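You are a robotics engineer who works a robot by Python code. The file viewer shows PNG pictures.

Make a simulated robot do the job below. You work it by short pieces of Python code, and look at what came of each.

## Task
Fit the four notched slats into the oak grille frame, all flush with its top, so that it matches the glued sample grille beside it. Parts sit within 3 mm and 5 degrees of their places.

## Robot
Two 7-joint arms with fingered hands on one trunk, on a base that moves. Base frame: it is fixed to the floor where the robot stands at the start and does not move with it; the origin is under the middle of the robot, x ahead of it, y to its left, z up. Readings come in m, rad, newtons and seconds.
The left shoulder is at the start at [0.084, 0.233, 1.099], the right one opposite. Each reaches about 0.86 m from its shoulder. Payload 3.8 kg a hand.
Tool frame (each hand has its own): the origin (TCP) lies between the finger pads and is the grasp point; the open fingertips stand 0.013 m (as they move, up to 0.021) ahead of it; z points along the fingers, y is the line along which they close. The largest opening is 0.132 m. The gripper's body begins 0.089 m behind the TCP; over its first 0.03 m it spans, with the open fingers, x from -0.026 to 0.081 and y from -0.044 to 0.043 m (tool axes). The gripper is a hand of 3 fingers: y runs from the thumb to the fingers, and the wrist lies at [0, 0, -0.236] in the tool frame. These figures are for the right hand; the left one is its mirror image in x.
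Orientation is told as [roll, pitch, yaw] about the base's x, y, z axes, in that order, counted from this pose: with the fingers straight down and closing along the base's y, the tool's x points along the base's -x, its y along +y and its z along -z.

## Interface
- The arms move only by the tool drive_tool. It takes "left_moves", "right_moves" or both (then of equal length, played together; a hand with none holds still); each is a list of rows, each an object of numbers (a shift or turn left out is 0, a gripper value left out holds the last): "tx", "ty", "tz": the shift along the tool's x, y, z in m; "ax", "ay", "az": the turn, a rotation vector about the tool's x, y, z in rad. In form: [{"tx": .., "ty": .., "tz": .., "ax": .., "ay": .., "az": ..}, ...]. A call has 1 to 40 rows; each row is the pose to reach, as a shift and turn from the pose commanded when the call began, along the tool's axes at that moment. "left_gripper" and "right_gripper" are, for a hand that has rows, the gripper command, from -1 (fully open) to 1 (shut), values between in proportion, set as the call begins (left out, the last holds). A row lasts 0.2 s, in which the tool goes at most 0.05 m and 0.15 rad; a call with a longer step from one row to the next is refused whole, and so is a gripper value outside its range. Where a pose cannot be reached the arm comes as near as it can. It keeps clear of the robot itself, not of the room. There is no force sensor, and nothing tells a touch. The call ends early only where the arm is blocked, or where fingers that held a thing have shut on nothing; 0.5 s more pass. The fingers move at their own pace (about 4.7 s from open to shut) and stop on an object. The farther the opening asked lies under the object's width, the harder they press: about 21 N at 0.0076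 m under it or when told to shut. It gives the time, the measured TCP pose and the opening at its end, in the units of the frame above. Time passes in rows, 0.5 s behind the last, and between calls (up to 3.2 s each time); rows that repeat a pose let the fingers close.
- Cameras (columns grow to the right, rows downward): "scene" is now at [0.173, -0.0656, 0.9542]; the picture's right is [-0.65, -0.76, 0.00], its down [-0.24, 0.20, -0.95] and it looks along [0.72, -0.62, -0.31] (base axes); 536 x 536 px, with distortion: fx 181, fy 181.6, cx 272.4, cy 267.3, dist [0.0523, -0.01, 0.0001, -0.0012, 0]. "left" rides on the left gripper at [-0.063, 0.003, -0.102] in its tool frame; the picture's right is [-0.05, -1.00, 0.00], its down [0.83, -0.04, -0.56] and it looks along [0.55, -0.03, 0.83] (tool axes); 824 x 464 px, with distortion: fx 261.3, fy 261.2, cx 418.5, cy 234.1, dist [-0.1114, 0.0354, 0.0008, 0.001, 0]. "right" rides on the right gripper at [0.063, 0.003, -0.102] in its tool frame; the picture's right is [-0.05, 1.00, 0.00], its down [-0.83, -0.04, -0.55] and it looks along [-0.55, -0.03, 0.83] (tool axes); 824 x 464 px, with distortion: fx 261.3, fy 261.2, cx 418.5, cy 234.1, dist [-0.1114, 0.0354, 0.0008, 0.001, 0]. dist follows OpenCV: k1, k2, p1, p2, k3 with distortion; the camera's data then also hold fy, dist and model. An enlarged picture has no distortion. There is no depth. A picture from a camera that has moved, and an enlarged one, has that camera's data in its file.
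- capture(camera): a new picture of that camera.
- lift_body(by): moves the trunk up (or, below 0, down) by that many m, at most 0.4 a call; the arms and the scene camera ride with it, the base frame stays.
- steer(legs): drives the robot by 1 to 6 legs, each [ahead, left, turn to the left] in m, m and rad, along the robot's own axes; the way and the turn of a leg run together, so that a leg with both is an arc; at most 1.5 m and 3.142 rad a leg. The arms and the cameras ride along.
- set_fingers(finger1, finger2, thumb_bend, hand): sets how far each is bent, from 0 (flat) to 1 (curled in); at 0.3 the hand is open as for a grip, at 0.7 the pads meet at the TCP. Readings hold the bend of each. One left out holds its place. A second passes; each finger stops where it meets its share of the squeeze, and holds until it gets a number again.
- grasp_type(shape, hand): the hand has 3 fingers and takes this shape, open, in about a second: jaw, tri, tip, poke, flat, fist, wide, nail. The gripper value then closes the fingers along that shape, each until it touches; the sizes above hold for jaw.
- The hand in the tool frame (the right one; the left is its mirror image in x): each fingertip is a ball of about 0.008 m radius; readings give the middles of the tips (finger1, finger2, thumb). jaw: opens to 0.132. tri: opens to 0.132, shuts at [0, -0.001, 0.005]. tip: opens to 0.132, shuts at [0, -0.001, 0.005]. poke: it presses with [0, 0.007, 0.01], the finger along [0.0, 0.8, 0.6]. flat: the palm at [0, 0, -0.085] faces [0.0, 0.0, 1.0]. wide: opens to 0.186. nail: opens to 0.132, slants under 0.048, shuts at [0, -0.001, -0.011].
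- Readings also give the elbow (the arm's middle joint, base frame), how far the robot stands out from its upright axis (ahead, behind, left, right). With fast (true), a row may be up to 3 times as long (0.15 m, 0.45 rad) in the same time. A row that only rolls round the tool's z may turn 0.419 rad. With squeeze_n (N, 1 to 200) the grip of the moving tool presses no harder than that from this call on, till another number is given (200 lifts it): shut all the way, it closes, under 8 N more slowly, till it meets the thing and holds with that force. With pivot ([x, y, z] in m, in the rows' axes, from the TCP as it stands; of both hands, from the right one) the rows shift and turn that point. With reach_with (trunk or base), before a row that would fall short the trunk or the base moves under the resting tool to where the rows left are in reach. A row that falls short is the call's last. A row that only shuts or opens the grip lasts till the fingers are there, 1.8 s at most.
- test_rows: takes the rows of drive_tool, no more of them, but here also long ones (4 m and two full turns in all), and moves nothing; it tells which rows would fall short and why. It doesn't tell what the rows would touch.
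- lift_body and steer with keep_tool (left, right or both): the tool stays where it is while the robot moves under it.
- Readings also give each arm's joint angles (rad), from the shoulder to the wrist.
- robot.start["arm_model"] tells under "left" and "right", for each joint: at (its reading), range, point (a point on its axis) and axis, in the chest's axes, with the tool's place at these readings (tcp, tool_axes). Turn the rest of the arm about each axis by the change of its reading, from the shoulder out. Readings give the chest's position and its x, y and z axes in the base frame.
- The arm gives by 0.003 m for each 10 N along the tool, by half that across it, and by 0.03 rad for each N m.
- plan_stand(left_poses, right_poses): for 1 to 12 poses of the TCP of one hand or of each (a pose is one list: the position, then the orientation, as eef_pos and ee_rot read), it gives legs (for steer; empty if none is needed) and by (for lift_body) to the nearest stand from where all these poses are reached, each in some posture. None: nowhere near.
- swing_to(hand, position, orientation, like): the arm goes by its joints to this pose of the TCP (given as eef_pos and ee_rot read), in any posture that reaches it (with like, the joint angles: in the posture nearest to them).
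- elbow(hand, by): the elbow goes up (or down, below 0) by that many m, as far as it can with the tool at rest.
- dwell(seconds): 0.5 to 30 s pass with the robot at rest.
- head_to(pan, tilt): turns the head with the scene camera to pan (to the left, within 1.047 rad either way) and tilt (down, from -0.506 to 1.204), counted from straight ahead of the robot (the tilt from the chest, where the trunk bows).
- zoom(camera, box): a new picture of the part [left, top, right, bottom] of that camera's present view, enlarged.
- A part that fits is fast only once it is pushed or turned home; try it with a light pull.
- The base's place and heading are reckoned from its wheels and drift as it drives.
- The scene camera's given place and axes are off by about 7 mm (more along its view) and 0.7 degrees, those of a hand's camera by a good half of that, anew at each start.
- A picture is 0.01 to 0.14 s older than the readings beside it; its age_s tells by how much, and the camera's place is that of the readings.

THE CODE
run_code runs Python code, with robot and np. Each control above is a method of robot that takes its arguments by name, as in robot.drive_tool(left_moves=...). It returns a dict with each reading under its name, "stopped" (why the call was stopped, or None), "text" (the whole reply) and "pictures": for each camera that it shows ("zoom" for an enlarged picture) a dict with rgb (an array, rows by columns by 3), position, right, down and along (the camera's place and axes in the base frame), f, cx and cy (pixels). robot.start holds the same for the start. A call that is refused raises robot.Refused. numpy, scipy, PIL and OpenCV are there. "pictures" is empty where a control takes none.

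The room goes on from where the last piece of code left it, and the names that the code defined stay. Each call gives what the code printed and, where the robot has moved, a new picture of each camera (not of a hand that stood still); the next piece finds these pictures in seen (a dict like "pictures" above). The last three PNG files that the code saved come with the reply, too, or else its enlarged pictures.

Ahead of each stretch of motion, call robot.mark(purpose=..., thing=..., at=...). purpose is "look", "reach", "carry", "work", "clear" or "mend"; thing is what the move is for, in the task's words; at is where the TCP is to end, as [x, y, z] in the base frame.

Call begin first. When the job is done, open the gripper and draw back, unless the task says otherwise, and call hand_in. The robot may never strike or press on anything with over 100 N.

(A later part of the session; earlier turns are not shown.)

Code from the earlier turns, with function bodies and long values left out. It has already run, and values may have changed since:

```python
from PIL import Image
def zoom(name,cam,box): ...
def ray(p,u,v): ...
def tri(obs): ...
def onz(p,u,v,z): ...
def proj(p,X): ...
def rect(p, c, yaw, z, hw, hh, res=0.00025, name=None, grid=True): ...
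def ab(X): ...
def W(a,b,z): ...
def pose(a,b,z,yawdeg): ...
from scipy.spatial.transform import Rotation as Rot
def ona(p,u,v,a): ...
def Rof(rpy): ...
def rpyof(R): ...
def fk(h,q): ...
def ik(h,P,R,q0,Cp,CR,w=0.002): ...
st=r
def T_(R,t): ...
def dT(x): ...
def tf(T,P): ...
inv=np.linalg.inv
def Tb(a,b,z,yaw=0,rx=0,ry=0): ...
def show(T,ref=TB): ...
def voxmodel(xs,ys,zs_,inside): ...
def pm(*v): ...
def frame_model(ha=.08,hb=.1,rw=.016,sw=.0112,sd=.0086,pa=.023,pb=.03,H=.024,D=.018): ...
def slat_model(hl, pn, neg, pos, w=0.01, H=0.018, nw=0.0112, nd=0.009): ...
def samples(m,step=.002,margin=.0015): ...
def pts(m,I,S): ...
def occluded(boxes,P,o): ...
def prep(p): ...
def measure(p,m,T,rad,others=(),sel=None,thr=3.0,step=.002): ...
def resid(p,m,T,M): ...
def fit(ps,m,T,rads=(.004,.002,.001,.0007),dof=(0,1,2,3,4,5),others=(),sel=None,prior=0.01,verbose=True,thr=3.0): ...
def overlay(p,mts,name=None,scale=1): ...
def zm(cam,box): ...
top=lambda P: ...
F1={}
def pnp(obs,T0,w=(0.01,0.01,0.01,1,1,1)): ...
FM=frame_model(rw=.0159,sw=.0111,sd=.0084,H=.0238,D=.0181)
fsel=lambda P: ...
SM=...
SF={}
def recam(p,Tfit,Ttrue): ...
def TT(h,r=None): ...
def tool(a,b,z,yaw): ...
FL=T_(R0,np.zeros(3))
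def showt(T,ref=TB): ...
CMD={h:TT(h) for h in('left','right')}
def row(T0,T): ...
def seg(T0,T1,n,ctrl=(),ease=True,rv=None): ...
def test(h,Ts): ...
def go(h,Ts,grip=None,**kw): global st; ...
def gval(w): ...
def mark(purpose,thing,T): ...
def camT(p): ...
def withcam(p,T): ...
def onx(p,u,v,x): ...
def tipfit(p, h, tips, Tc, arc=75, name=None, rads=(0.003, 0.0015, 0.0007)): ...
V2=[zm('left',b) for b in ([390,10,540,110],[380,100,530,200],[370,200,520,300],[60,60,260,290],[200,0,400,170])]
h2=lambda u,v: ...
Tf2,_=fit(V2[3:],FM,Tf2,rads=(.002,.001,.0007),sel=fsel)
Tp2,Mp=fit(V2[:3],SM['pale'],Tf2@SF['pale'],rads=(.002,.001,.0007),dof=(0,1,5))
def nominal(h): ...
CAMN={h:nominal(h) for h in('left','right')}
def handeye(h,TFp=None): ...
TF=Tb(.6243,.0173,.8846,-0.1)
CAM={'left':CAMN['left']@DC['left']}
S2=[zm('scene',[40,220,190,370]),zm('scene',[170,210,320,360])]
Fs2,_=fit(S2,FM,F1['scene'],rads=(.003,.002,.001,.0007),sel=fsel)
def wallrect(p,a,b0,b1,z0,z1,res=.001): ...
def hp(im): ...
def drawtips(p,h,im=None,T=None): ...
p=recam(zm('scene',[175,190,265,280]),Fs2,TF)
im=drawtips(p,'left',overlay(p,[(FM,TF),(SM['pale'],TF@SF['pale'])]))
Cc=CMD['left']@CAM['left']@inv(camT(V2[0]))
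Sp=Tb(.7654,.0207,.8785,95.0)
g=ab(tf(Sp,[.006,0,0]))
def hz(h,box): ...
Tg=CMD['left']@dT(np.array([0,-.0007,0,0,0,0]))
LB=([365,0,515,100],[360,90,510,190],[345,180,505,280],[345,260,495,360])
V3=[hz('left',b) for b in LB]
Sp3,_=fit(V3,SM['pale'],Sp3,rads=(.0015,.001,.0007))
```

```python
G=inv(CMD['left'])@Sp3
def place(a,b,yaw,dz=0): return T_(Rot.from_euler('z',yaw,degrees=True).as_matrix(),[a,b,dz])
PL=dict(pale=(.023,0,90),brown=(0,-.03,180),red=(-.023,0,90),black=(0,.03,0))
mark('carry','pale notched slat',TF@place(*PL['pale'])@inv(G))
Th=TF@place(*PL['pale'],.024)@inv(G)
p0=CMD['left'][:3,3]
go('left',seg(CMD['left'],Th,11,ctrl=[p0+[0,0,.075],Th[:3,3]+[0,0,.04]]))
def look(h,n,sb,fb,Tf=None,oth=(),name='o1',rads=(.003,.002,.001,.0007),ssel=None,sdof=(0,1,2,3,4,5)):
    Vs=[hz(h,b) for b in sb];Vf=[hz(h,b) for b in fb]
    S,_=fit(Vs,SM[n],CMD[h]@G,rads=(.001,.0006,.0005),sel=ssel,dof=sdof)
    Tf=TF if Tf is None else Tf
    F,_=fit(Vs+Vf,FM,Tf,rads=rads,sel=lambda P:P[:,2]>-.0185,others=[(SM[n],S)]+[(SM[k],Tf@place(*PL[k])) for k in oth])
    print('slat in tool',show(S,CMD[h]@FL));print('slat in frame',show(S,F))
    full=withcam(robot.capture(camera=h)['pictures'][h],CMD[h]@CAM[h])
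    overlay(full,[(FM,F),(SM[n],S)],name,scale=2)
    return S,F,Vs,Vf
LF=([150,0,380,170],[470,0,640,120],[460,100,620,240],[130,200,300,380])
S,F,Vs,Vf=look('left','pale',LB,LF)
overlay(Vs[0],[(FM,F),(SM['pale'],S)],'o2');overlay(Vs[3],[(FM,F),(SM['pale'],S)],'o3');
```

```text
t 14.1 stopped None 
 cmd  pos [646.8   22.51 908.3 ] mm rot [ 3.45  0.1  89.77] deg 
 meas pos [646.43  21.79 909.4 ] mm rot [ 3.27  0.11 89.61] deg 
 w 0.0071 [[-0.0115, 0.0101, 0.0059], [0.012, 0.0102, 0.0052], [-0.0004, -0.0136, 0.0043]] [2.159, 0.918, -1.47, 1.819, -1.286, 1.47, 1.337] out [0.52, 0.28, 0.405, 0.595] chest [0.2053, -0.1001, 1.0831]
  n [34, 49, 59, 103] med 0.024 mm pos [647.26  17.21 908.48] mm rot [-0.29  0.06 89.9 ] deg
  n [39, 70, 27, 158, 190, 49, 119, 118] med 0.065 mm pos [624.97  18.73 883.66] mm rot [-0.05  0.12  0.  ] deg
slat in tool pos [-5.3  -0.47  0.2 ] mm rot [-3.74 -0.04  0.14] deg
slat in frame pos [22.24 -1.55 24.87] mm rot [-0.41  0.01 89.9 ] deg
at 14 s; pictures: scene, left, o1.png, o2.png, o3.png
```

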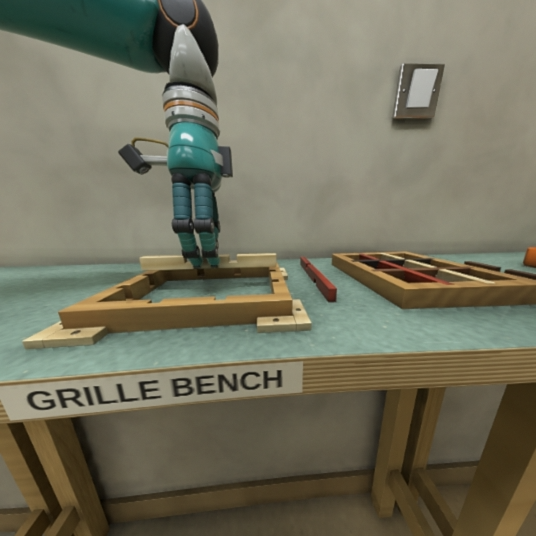

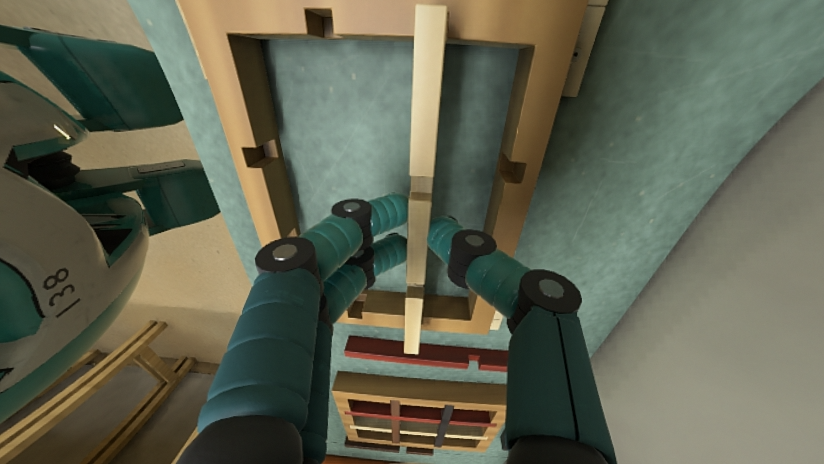

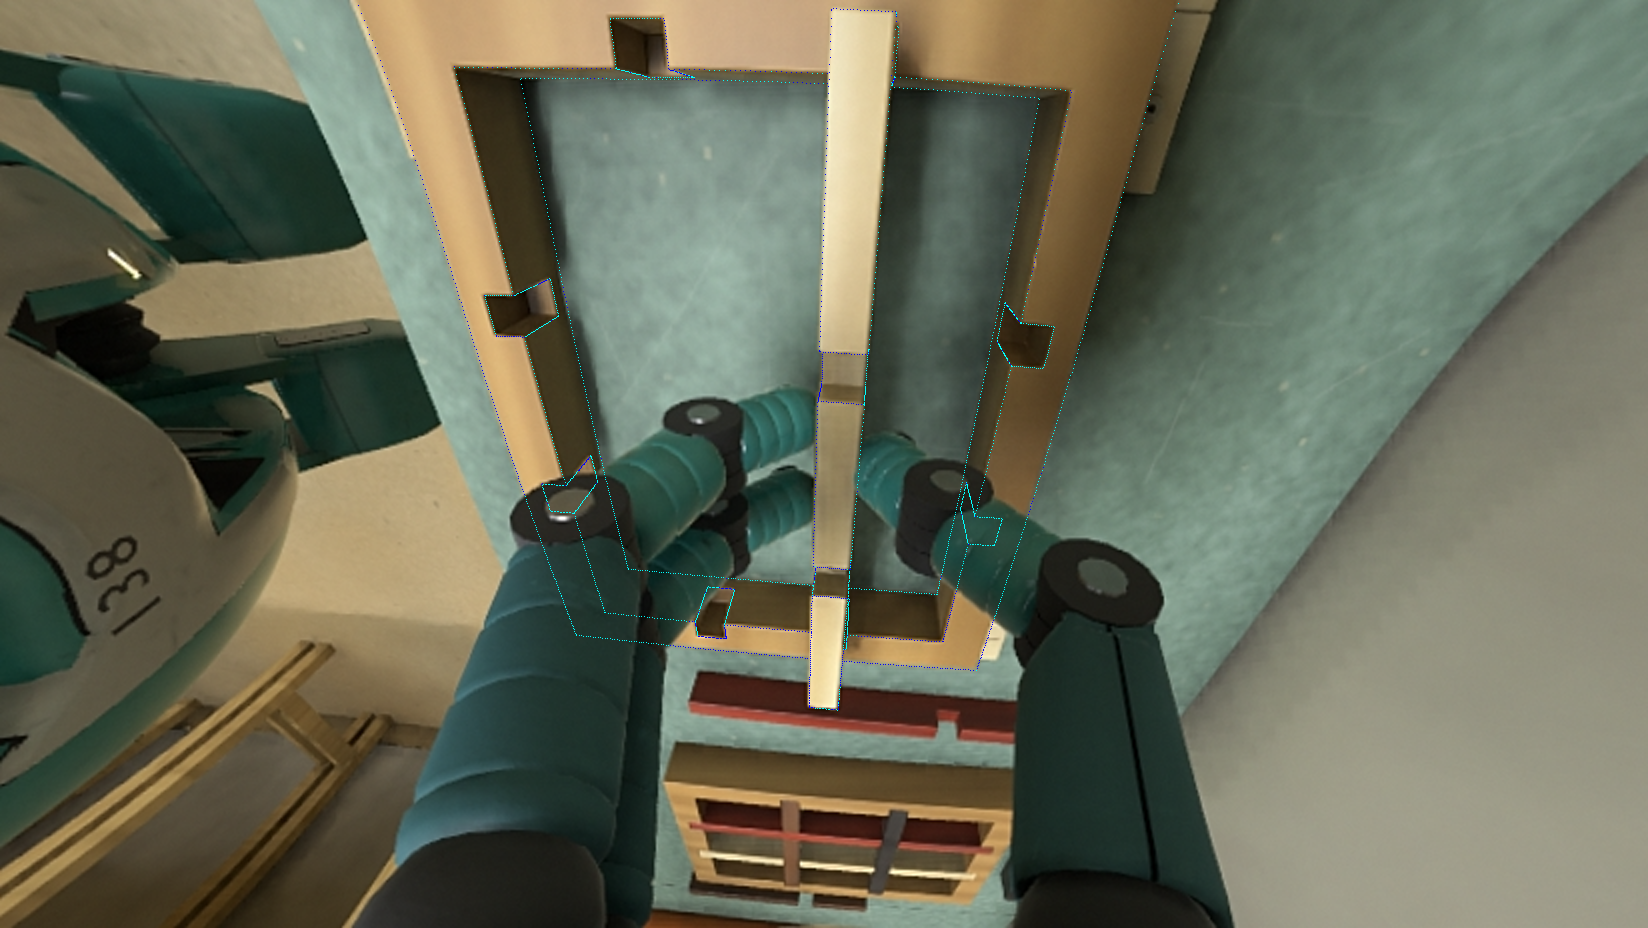

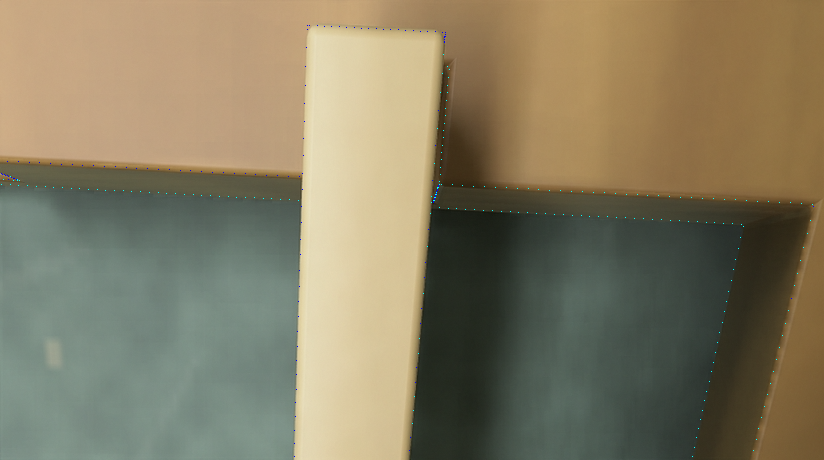

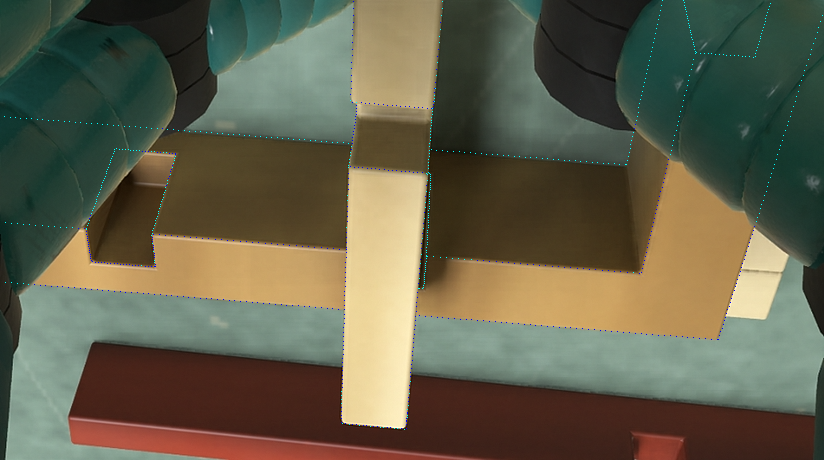

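```python
G=inv(CMD['left'])@S
SB=([55,245,165,355],[120,220,210,310],[215,215,305,305],[200,260,310,350],[130,260,220,350])
SCT=inv(Fs2)@camT(S2[0])   # head camera in the frame's axes
def slook(n,SinF,oth=(),dof=(0,1,2,4),names=(None,'s1','s2'),SBx=None):
    global SCT
    Vs=[withcam(zm('scene',b),TF@SCT) for b in (SBx or SB)]
    ot=[(SM[k],TF@place(*PL[k])) for k in oth]
    Ff,_=fit(Vs,FM,TF,rads=(.003,.002,.001,.0007),sel=fsel,others=[(SM[n],TF@SinF)]+ot)
    SCT=inv(Ff)@TF@SCT;Vs=[withcam(p,TF@SCT) for p in Vs]
    S_,_=fit(Vs,SM[n],TF@SinF,rads=(.0015,.001,.0007),dof=dof,others=[(FM,TF)]+ot,prior=0.3)
    print('head: slat in frame',show(S_,TF))
    for p,nm in zip(Vs,names):
        if nm: overlay(p,[(FM,TF),(SM[n],S_)]+ot,nm,scale=2)
    return inv(TF)@S_
Ss=slook('pale',inv(F)@S)
```

```text
n [319, 320, 387, 437, 305] med 0.089 mm pos [624.19  17.24 883.66] mm rot [-0.01 -0.03 -0.07] deg
  n [68, 141, 160, 182, 72] med 0.248 mm pos [647.26  15.91 909.78] mm rot [-0.41 -0.2  89.8 ] deg
head: slat in frame pos [22.96 -1.35 25.18] mm rot [-0.41 -0.2  89.9 ] deg
at 14 s; pictures: s1.png, s2.png
```

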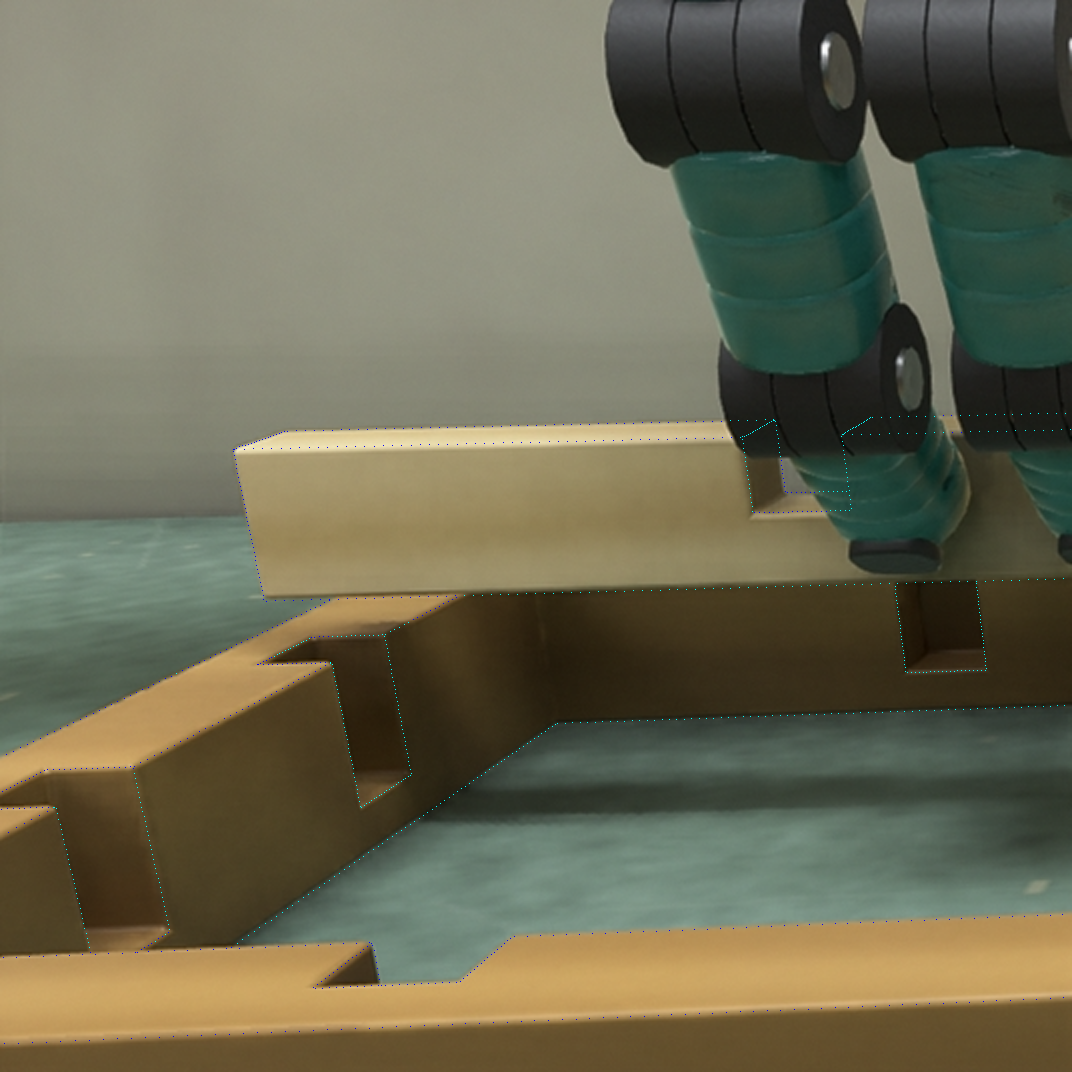

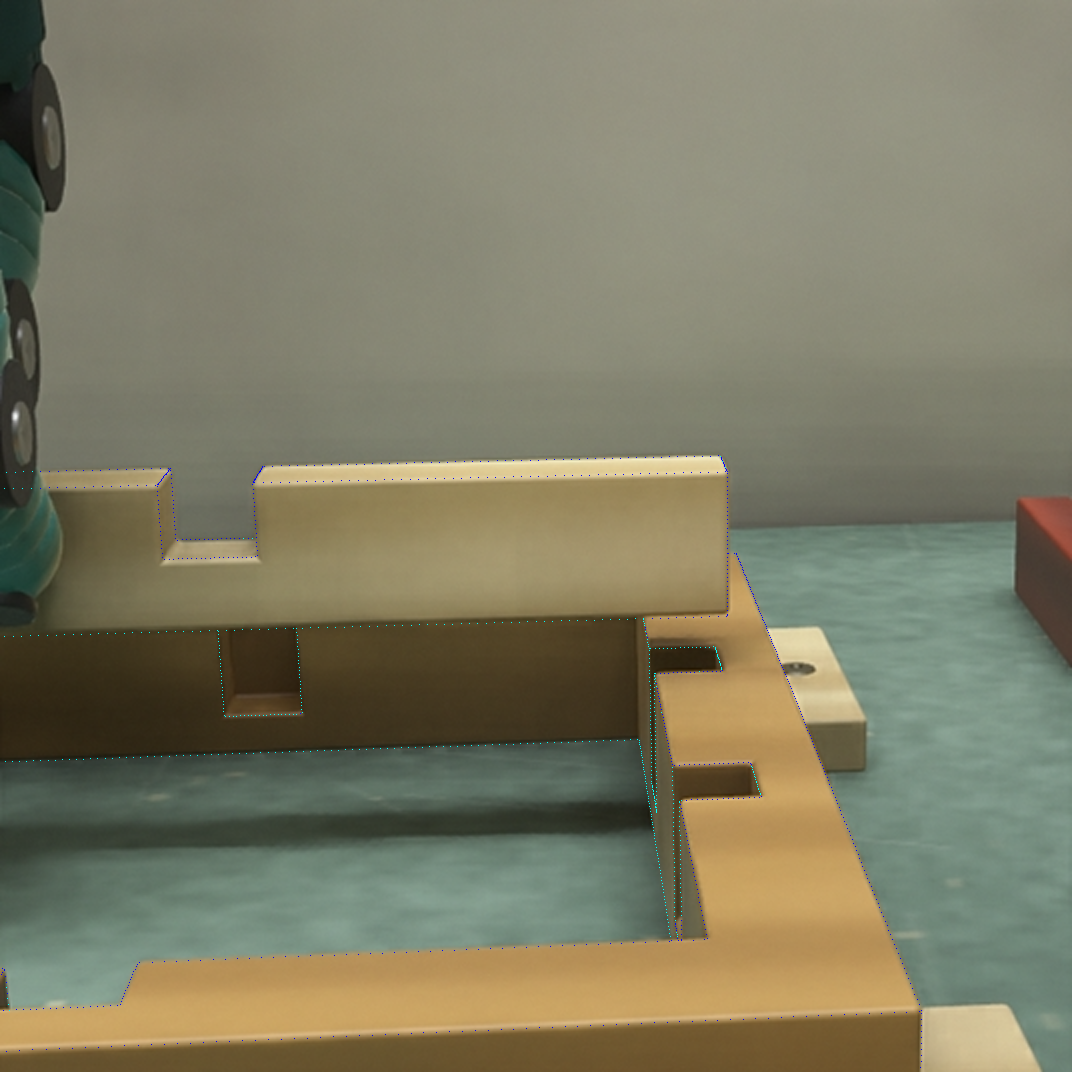

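```python
def shift(T,a=0,b=0,z=0): T=T.copy();T[:3,3]+=W(a,b,z);return T
Tn=shift(F@place(*PL['pale'],.0195)@inv(G),b=-.0001)
go('left',seg(CMD['left'],Tn,3))
S,F,Vs,Vf=look('left','pale',LB,LF,Tf=F,name=None,rads=(.0015,.001,.0007))
Ss=slook('pale',inv(F)@S,names=())
```

```text
t 14.9 stopped None 
 cmd  pos [647.53  23.95 902.93] mm rot [ 3.86  0.09 89.87] deg 
 meas pos [646.44  23.88 902.1 ] mm rot [ 3.78  0.   89.67] deg 
 w 0.0071 [[-0.0115, 0.0101, 0.0059], [0.012, 0.0102, 0.0052], [-0.0004, -0.0136, 0.0043]] [2.149, 0.918, -1.473, 1.815, -1.288, 1.468, 1.33] out [0.521, 0.28, 0.406, 0.595] chest [0.2054, -0.1001, 1.0831]
  n [34, 49, 60, 103] med 0.025 mm pos [648.01  18.66 903.13] mm rot [ 0.1   0.03 90.  ] deg
  n [32, 56, 25, 178, 177, 48, 117, 121] med 0.079 mm pos [625.62  18.64 883.53] mm rot [0.03 0.01 0.12] deg
slat in tool pos [-5.29 -0.47  0.22] mm rot [-3.75 -0.05  0.14] deg
slat in frame pos [22.39 -0.02 19.6 ] mm rot [ 0.1   0.06 89.88] deg
  n [304, 287, 358, 407, 266] med 0.087 mm pos [624.28  17.28 884.63] mm rot [ 0.02 -0.01 -0.08] deg
  n [70, 139, 166, 184, 90] med 0.297 mm pos [647.2   17.32 904.64] mm rot [ 0.1  -0.21 89.78] deg
head: slat in frame pos [22.9   0.06 20.04] mm rot [ 0.1  -0.21 89.88] deg
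at 15 s; pictures: scene, left, 089_zoom.png, 090_zoom.png, 091_zoom.png
```

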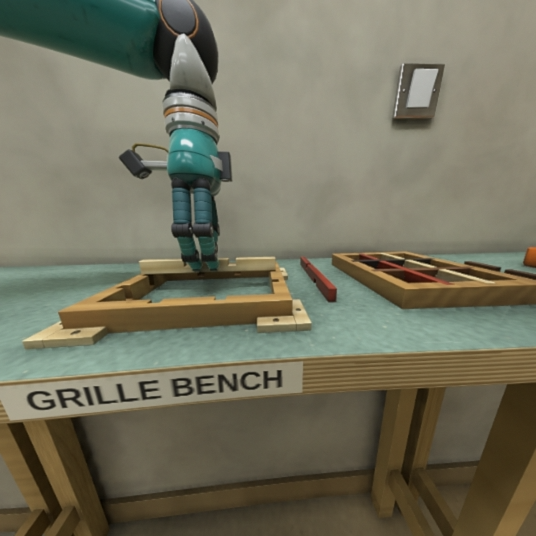

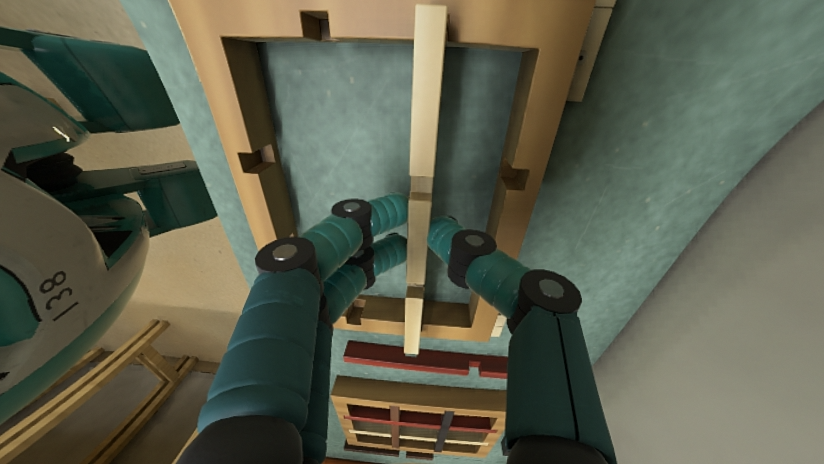

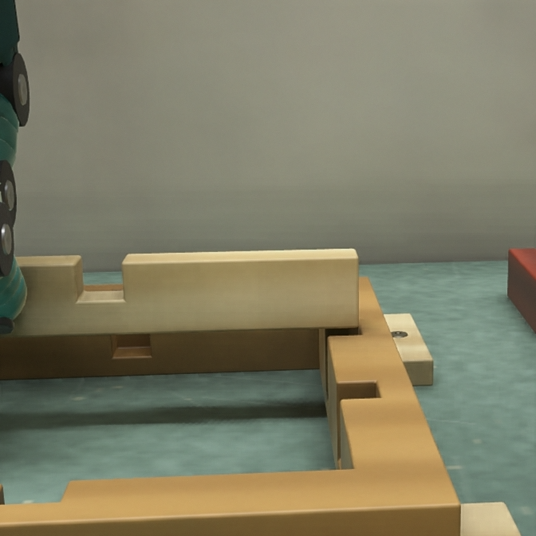

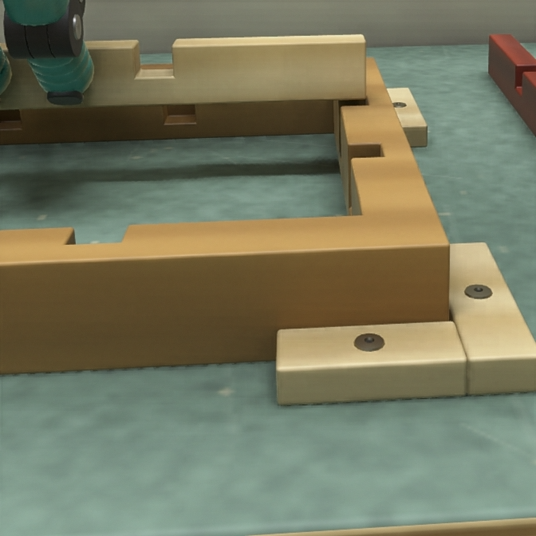

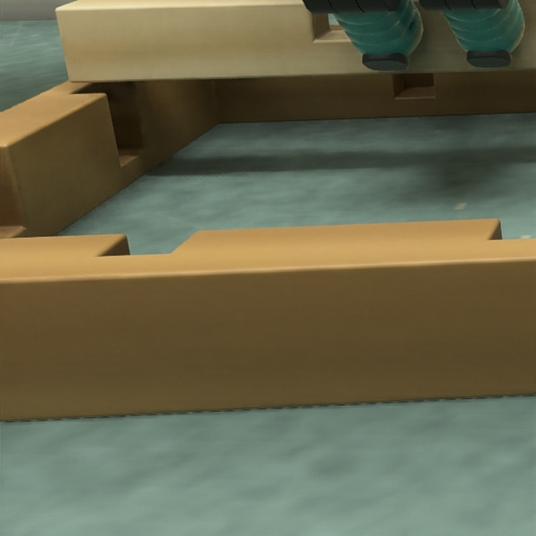

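```python
G=inv(CMD['left'])@S
go('left',[F@place(*PL['pale'],z)@inv(G) for z in(.0193,.0188,.018,.0165,.014,.011)])
S,F,Vs,Vf=look('left','pale',LB,LF,Tf=F,name=None,rads=(.0015,.001,.0007))
Ss=slook('pale',inv(F)@S,names=())
Image.fromarray(zm('scene',[110,190,310,350])['rgb']).save('s1.png')
```

```text
t 16.6 stopped None 
 cmd  pos [648.14  23.97 894.34] mm rot [ 3.76  0.03 89.98] deg 
 meas pos [646.16  22.34 894.9 ] mm rot [ 3.78  0.   89.67] deg 
 w 0.0062 [[-0.0115, 0.0101, 0.0059], [0.012, 0.0102, 0.0052], [-0.0004, -0.0136, 0.0043]] [2.133, 0.913, -1.48, 1.817, -1.304, 1.454, 1.332] out [0.522, 0.28, 0.405, 0.595] chest [0.2054, -0.1, 1.0831]
  n [33, 48, 61, 101] med 0.030 mm pos [649.31  18.74 894.36] mm rot [ 3.36  0.25 90.2 ] deg
  n [27, 38, 27, 182, 173, 45, 110, 134] med 0.061 mm pos [625.76  18.82 884.16] mm rot [ 0.01 -0.11  0.18] deg
slat in tool pos [-5.23 -1.17  0.09] mm rot [-0.4   0.23  0.2 ] deg
slat in frame pos [23.57 -0.15 10.16] mm rot [ 3.47  0.26 90.02] deg
  n [293, 267, 391, 436, 251] med 0.093 mm pos [624.28  17.16 884.59] mm rot [-0.01  0.02 -0.11] deg
  n [55, 131, 162, 178, 143] med 0.320 mm pos [648.65  17.18 894.94] mm rot [ 3.47  0.09 89.91] deg
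head: slat in frame pos [24.35 -0.08 10.34] mm rot [ 3.47  0.09 90.01] deg
at 17 s; pictures: scene, left, s1.png
```

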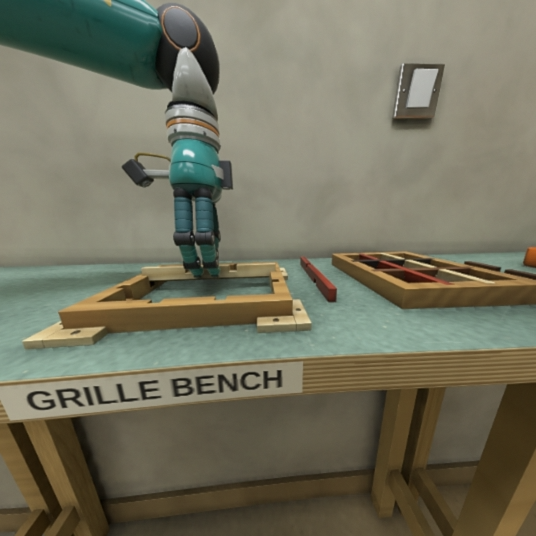

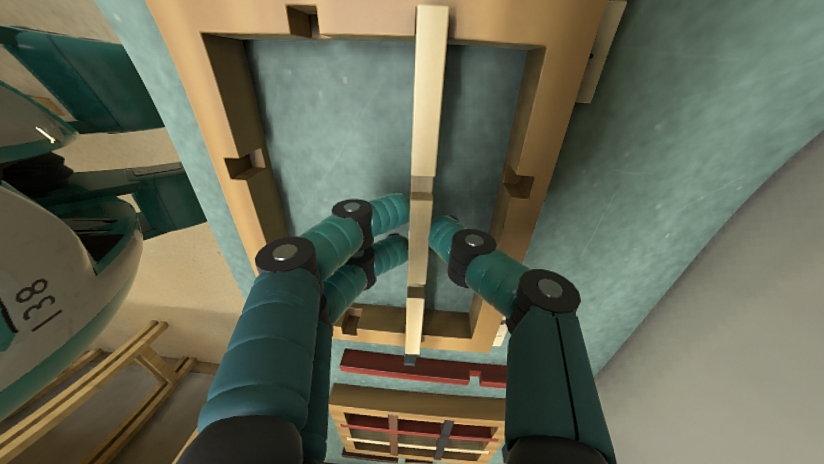

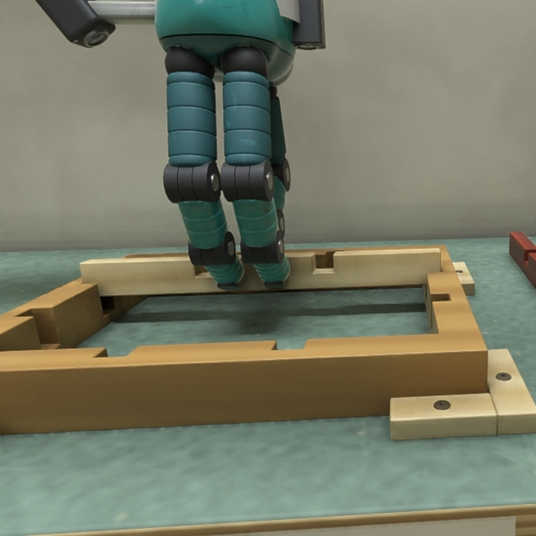

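```python
Tn=shift(CMD['left'],a=-.0001,z=-.0106)
mark('work','pale notched slat',Tn)
go('left',seg(CMD['left'],Tn,4))
G=inv(shift(CMD['left'],a=.0001,z=.0106))@S
S,F,Vs,Vf=look('left','pale',LB,LF,Tf=F,name=None,rads=(.0015,.001,.0007))
Ss=slook('pale',inv(F)@S,names=())
Image.fromarray(zm('scene',[110,190,310,350])['rgb']).save('s1.png');Image.fromarray(Vs[0]['rgb']).save('o2.png');Image.fromarray(Vs[3]['rgb']).save('o3.png')
```

```text
t 17.7 stopped None 
 cmd  pos [648.04  23.97 883.74] mm rot [ 3.76  0.03 89.98] deg 
 meas pos [647.19  24.52 884.8 ] mm rot [ 3.78  0.   89.67] deg 
 w 0.006 [[-0.0115, 0.0101, 0.0059], [0.012, 0.0102, 0.0052], [-0.0004, -0.0136, 0.0043]] [2.117, 0.909, -1.489, 1.822, -1.323, 1.438, 1.335] out [0.522, 0.28, 0.406, 0.595] chest [0.2053, -0.1001, 1.0831]
  n [32, 48, 61, 101] med 0.023 mm pos [649.1   18.66 883.9 ] mm rot [ 3.   -0.18 90.2 ] deg
  n [28, 26, 21, 164, 157, 42, 107, 142] med 0.057 mm pos [625.62  18.15 883.14] mm rot [ 0.01 -0.05  0.19] deg
slat in tool pos [-5.31 -1.05  0.23] mm rot [-0.76 -0.2   0.23] deg
slat in frame pos [23.48  0.43  0.74] mm rot [ 3.05 -0.17 90.01] deg
  n [294, 262, 388, 415, 243] med 0.093 mm pos [624.45  17.59 884.46] mm rot [ 0.01  0.08 -0.13] deg
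  n [42, 98, 146, 151, 104] med 0.240 mm pos [648.36  17.73 885.45] mm rot [ 3.05 -0.36 89.9 ] deg
head: slat in frame pos [24.06  0.47  0.85] mm rot [ 3.05 -0.36 90.  ] deg
at 18 s; pictures: scene, left, s1.png, o2.png, o3.png
```

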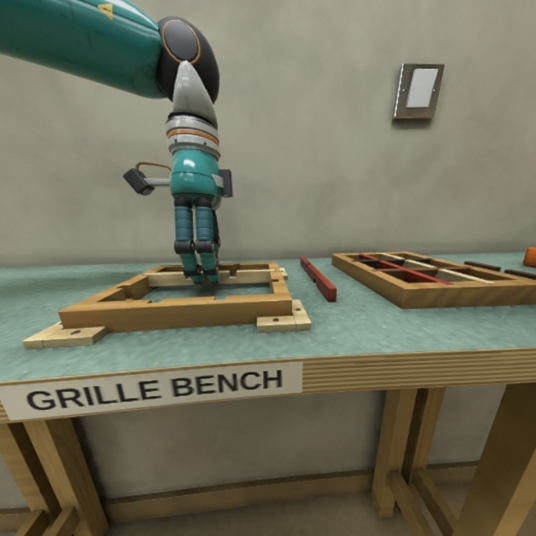

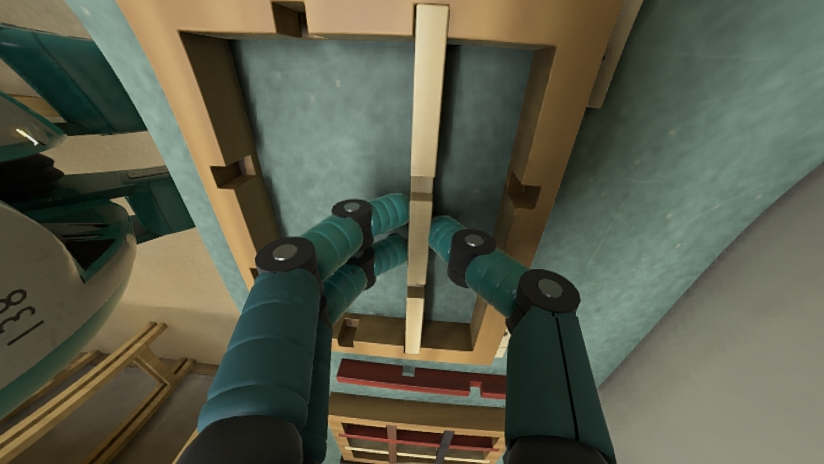

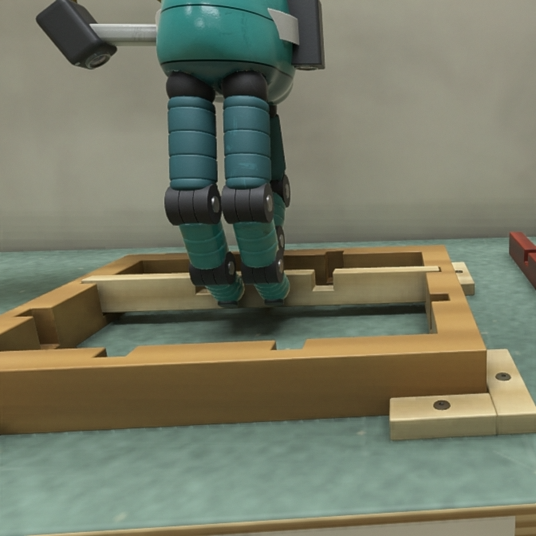

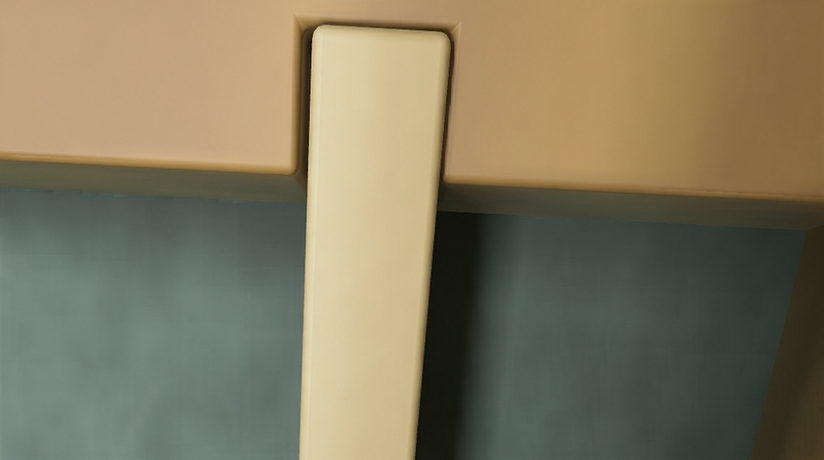

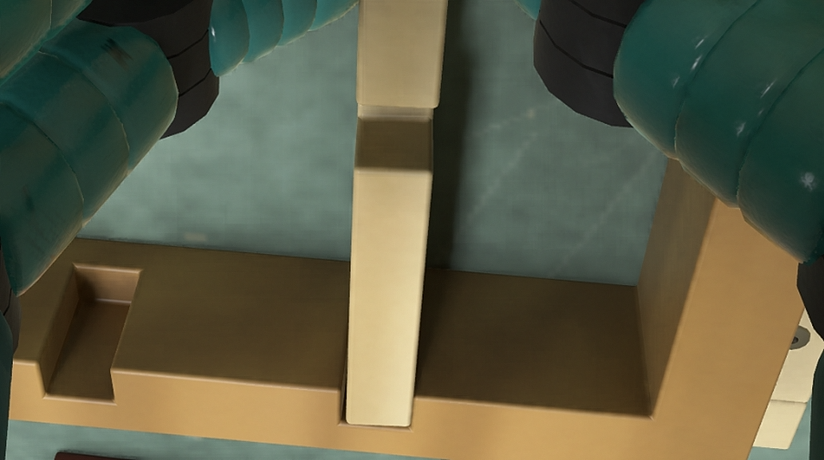

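```python
Tpark=tool(.615,.215,.94,90)
mark('clear','pale notched slat',Tpark)
Tn=shift(CMD['left'],b=-.0003,z=-.0006)
go('left',[Tn]*4+seg(Tn,Tpark,11,ctrl=[Tn[:3,3]+[0,0,.05],Tn[:3,3]+[0,0,.08]]),grip=gval(.022))
def lview(names,oth_fit=True,name='o1'):
    global FLv
    Vs=[hz('left',b) for b in([335,270,505,350],[330,330,500,420])]
    FLv,_=fit(Vs,FM,FLv,rads=(.003,.002,.001,.0007),sel=fsel,others=[(SM[k],FLv@T) for k,T in names.items()])
    out={}
    for k,T in names.items():
        S_,_=fit(Vs,SM[k],FLv@T,rads=(.001,.0007),others=[(FM,FLv)]+[(SM[j],FLv@T2) for j,T2 in names.items() if j!=k],prior=.3,verbose=False);out[k]=inv(FLv)@S_;print('left cam:',k,show(S_,FLv))
    Image.fromarray(np.vstack([overlay(p,[(FM,FLv)]+[(SM[k],FLv@T) for k,T in out.items()]) for p in Vs])).save(name+'.png')
    return out
FLv=TF.copy()
lview({'pale':place(*PL['pale'])})
Ss=slook('pale',place(*PL['pale']),names=(None,'s1'))
```

```text
t 22.0 stopped None 
 cmd  pos [615. 215. 940.] mm rot [ 0.  0. 90.] deg 
 meas pos [613.1  216.34 938.2 ] mm rot [ 0.23  0.34 90.01] deg 
 w 0.0211 [[-0.0121, 0.0187, 0.0049], [0.0119, 0.0194, 0.005], [0.0001, -0.0201, 0.0041]] [2.075, 1.548, -1.405, 2.135, -1.283, 1.518, 1.038] out [0.489, 0.28, 0.569, 0.595] chest [0.2056, -0.1016, 1.0837]
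  n [172, 332] med 0.109 mm pos [624.47  17.48 885.49] mm rot [ 0.31 -0.26 -0.03] deg
left cam: pale pos [23.19  0.13 -0.39] mm rot [-2.73  0.01 89.92] deg
  n [289, 323, 392, 461, 308] med 0.097 mm pos [624.36  16.9  883.98] mm rot [ 0.02 -0.02 -0.1 ] deg
  n [32, 136, 148, 161, 156] med 0.174 mm pos [646.87  17.71 884.43] mm rot [ 0.   0.  89.9] deg
head: slat in frame pos [22.56  0.45 -0.17] mm rot [ 0.  0. 90.] deg
at 22 s; pictures: scene, left, o1.png, s1.png
```

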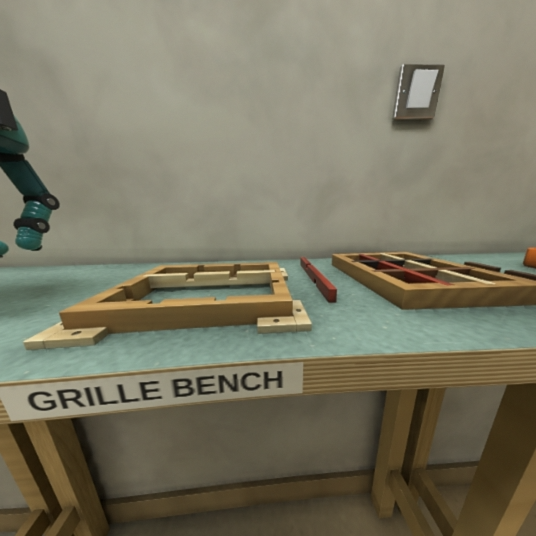

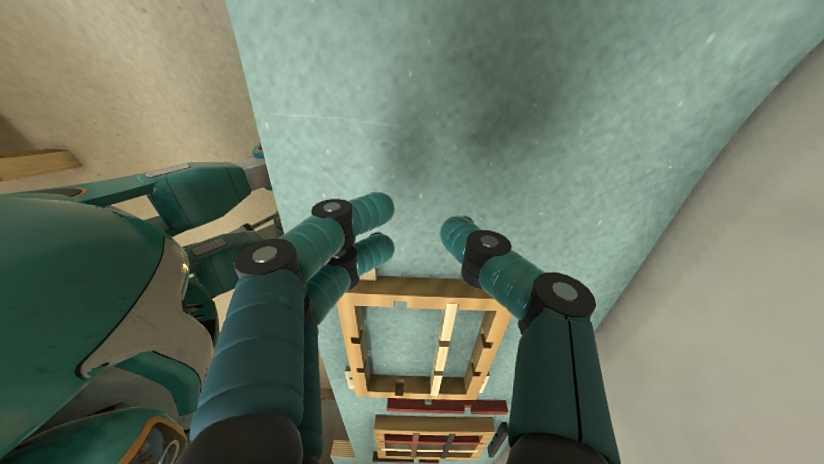

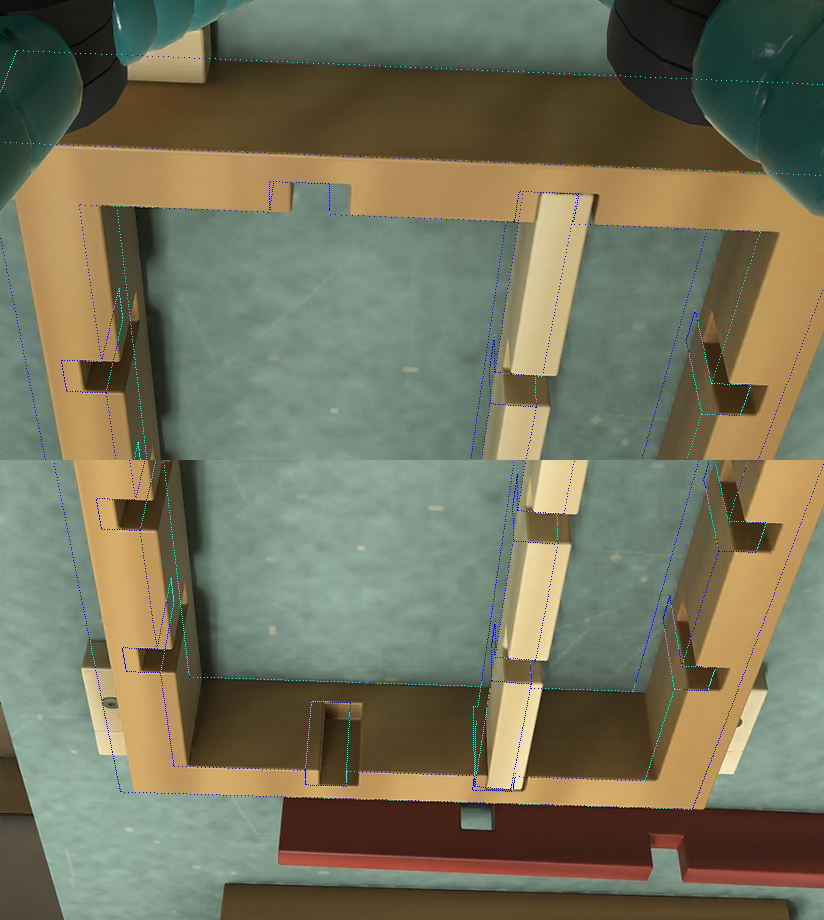

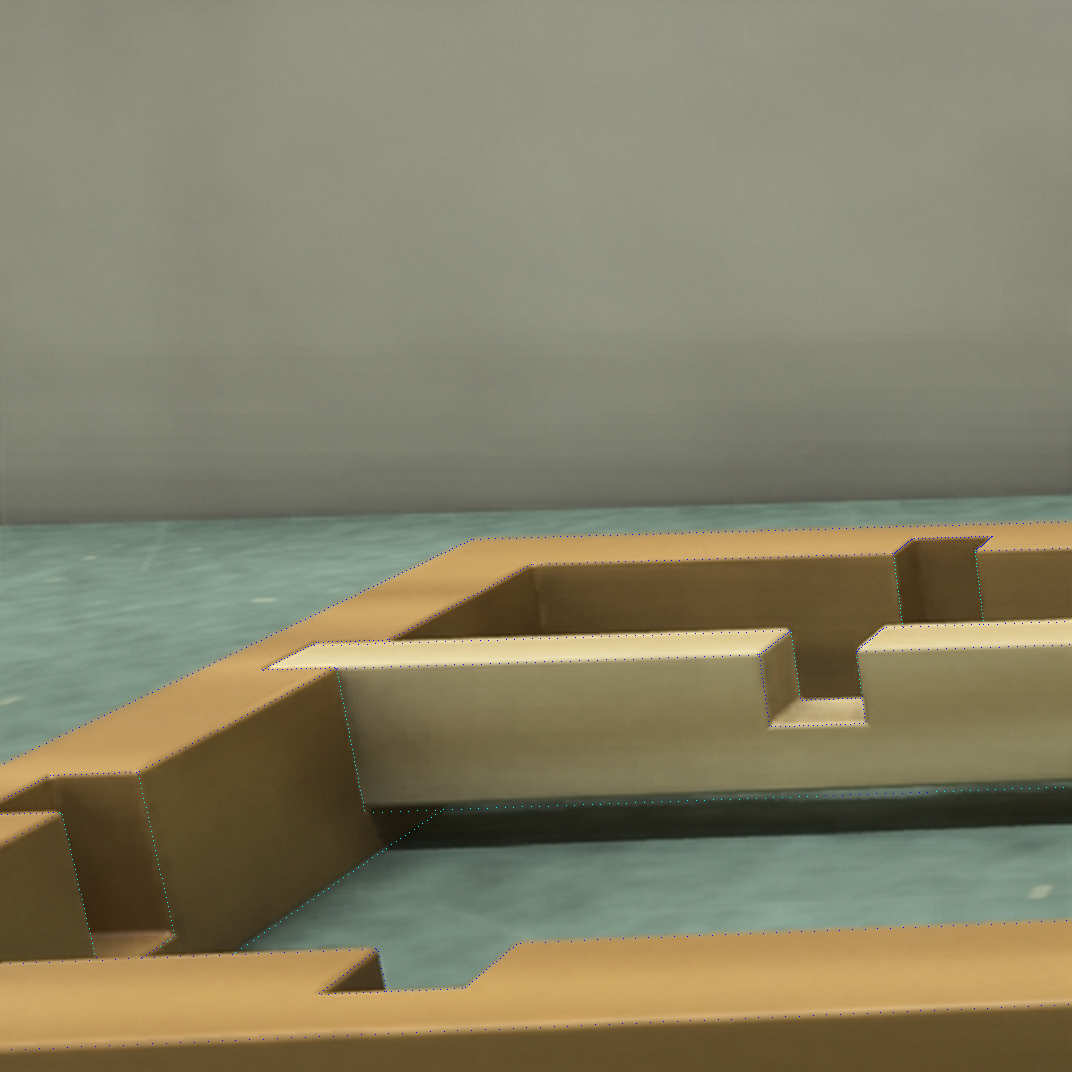

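```python
FLv=shift(TF,a=.0035);o=lview({'pale':place(*PL['pale'])},name='tmp')
Vr=[zm('right',b) for b in([575,135,760,270],[330,160,480,255],[400,215,540,305])]
Fr,_=fit(Vr[:1],FM,F1['right'],rads=(.003,.002,.001,.0008),sel=fsel,others=[(SM['pale'],F1['right']@place(*PL['pale']))])
Sb,_=fit(Vr[1:2],SM['brown'],Fr@SF['brown'],rads=(.002,.001,.0008),dof=(0,1,5));print(show(TF@inv(Fr)@Sb))
Sk,_=fit(Vr[2:],SM['black'],Fr@SF['black'],rads=(.002,.001,.0008),dof=(0,1,5),sel=lambda P:P[:,2]>-.005);print(show(TF@inv(Fr)@Sk))
CMD['right']=TT('right');CMD['right'][:3,:3]=Rof([0,-.0015,-.286])
CAM['right']=CAMN['right']@inv(camT(Vr[0]))@TF@inv(Fr)@camT(Vr[0]);print(CAM['right'][:3,3],showt(CMD['right']))
Sb=TF@inv(Fr)@Sb
g=ab(tf(Sb,[.0035,0,0]));Tg=tool(g[0],g[1],.878,-1.0)
mark('reach','brown notched slat',Tg)
Th=shift(Tg,z=.03)
path=seg(CMD['right'],Th,18,ctrl=[shift(Th,z=.12)[:3,3]])
test('right',path)
go('right',path,grip=gval(.022));
```

```text
n [488, 776] med 0.096 mm pos [628.23  17.09 885.24] mm rot [ 0.26 -0.19 -0.15] deg
left cam: pale pos [23.61 -6.42 -4.16] mm rot [-0.25  0.8  89.83] deg
  n [624] med 0.080 mm pos [622.78  15.96 882.34] mm rot [ 0.04 -0.25 -0.23] deg
  n [308] med 0.102 mm pos [ 614.38 -421.87  876.03] mm rot [ 0.04 -0.25 -1.  ] deg
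pos [ 616.9  -420.55  878.6 ] mm rot [ 0.    0.   -0.87] deg
  n [162] med 0.045 mm pos [ 788.79 -304.54  876.86] mm rot [-0.25 -0.03 92.16] deg
pos [ 791.03 -302.81  878.6 ] mm rot [ 0.   0.  92.3] deg
[ 0.059   0.0041 -0.1054] pos [ 472.51 -372.33 1148.4 ] mm rot [ 0.   -0.09  0.11] deg
every row is in reach
right fingertips at the last pose, as now bent (base frame): [[0.485, -0.506, 0.902], [0.508, -0.513, 0.902], [0.452, -0.651, 0.904]]
t 26.0 stopped None 
 cmd  pos [ 620.4 -420.6  908. ] mm rot [ 0.  0. -1.] deg 
 meas pos [ 619.1  -420.06  907.1 ] mm rot [-0.06 -0.29 -0.86] deg 
 w 0.0227 [[0.0125, 0.0192, 0.0048], [-0.0118, 0.019, 0.005], [0.0003, -0.0195, 0.0049]] [0.04, 2.276, 0.223, 1.916, -1.023, 1.133, 2.051] out [0.489, 0.28, 0.568, 0.562] chest [0.206, -0.1011, 1.0823]
at 26 s; pictures: scene, right, tmp.png
```

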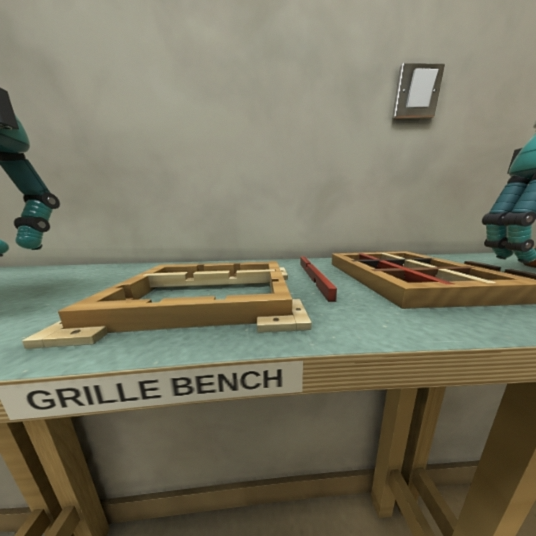

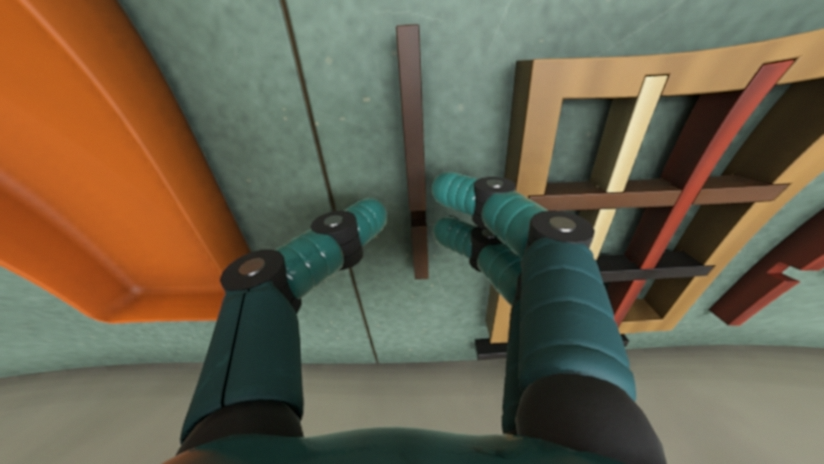

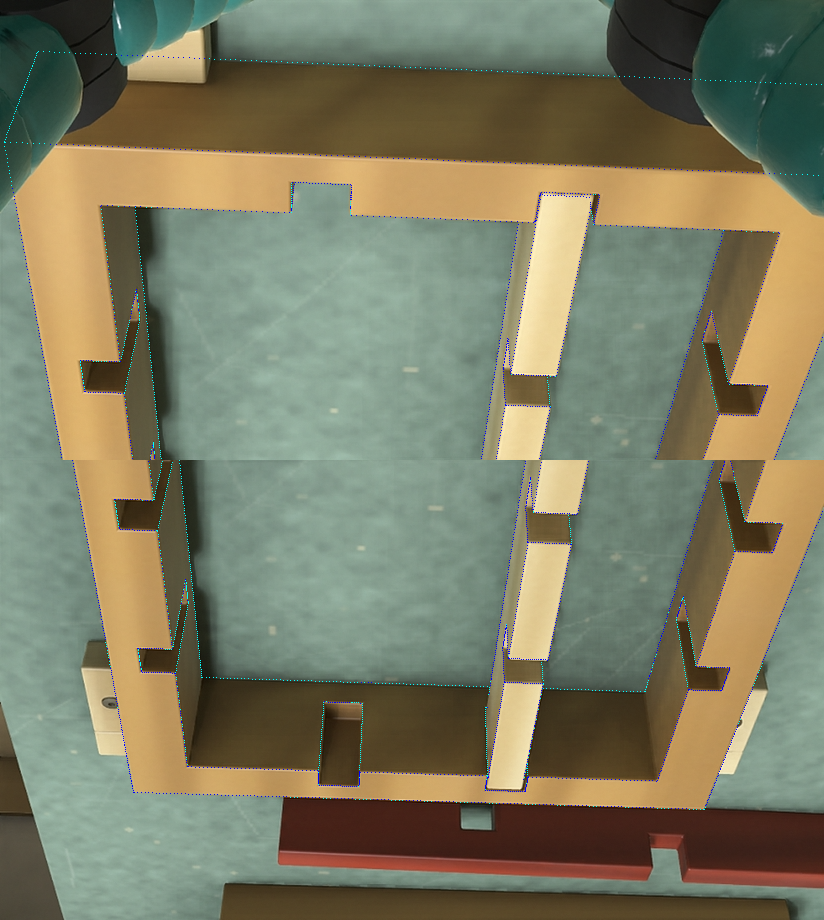

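```python
RB=([335,0,485,100],[340,80,490,175],[330,160,490,260],[345,230,495,330])
V4=[hz('right',b) for b in RB]
xt=tipfit(V4[2],'right',st['right_fingertips'],CAM['right'],name='o_tips')
Sb2,_=fit(V4,SM['brown'],Sb,rads=(.003,.002,.001,.0007),dof=(0,1,2,5),sel=lambda P:P[:,2]>-.01,thr=2)
print('in tool',show(Sb2,CMD['right']@FL))
Vq=[hz('right',b) for b in([490,40,700,200],[600,30,820,230],[580,200,760,340])]
Tsm,_=fit(Vq,FM,Tb(.6605,-.2875,.8846,90),rads=(.004,.003,.002,.001,.0007),sel=lambda P:P[:,2]>-.001,thr=2)
overlay(withcam(seen['right'],CMD['right']@CAM['right']),[(SM['brown'],Sb2),(FM,Tsm)],'o1',scale=2)
sl=slook('pale',place(*PL['pale']),names=())
p=withcam(zm('scene',[446,190,536,300]),TF@SCT)
Image.fromarray(drawtips(p,'right',overlay(p,[(SM['brown'],Sb2),(FM,Tsm)]),CMD['right'])).resize((1072,1072)).save('s1.png')
```

```text
tip fit [ 4.06  3.54 -3.45 -0.13] med 0.108
  n [41, 44, 88, 50] med 0.075 mm pos [ 616.41 -420.56  878.97] mm rot [ 0.    0.   -1.03] deg
in tool pos [ -3.98  -0.03 -29.03] mm rot [ 0.    0.   -0.03] deg
  n [148, 274, 171] med 0.044 mm pos [ 660.73 -287.3   884.95] mm rot [ 0.24 -0.   89.63] deg
  n [306, 339, 403, 478, 332] med 0.096 mm pos [624.21  17.59 885.74] mm rot [-0.02 -0.02 -0.1 ] deg
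  n [33, 144, 151, 160, 164] med 0.188 mm pos [646.82  17.71 884.45] mm rot [ 0.    0.01 89.9 ] deg
head: slat in frame pos [22.52  0.45 -0.15] mm rot [ 0.    0.01 90.  ] deg
at 26 s; pictures: o_tips.png, o1.png, s1.png
```

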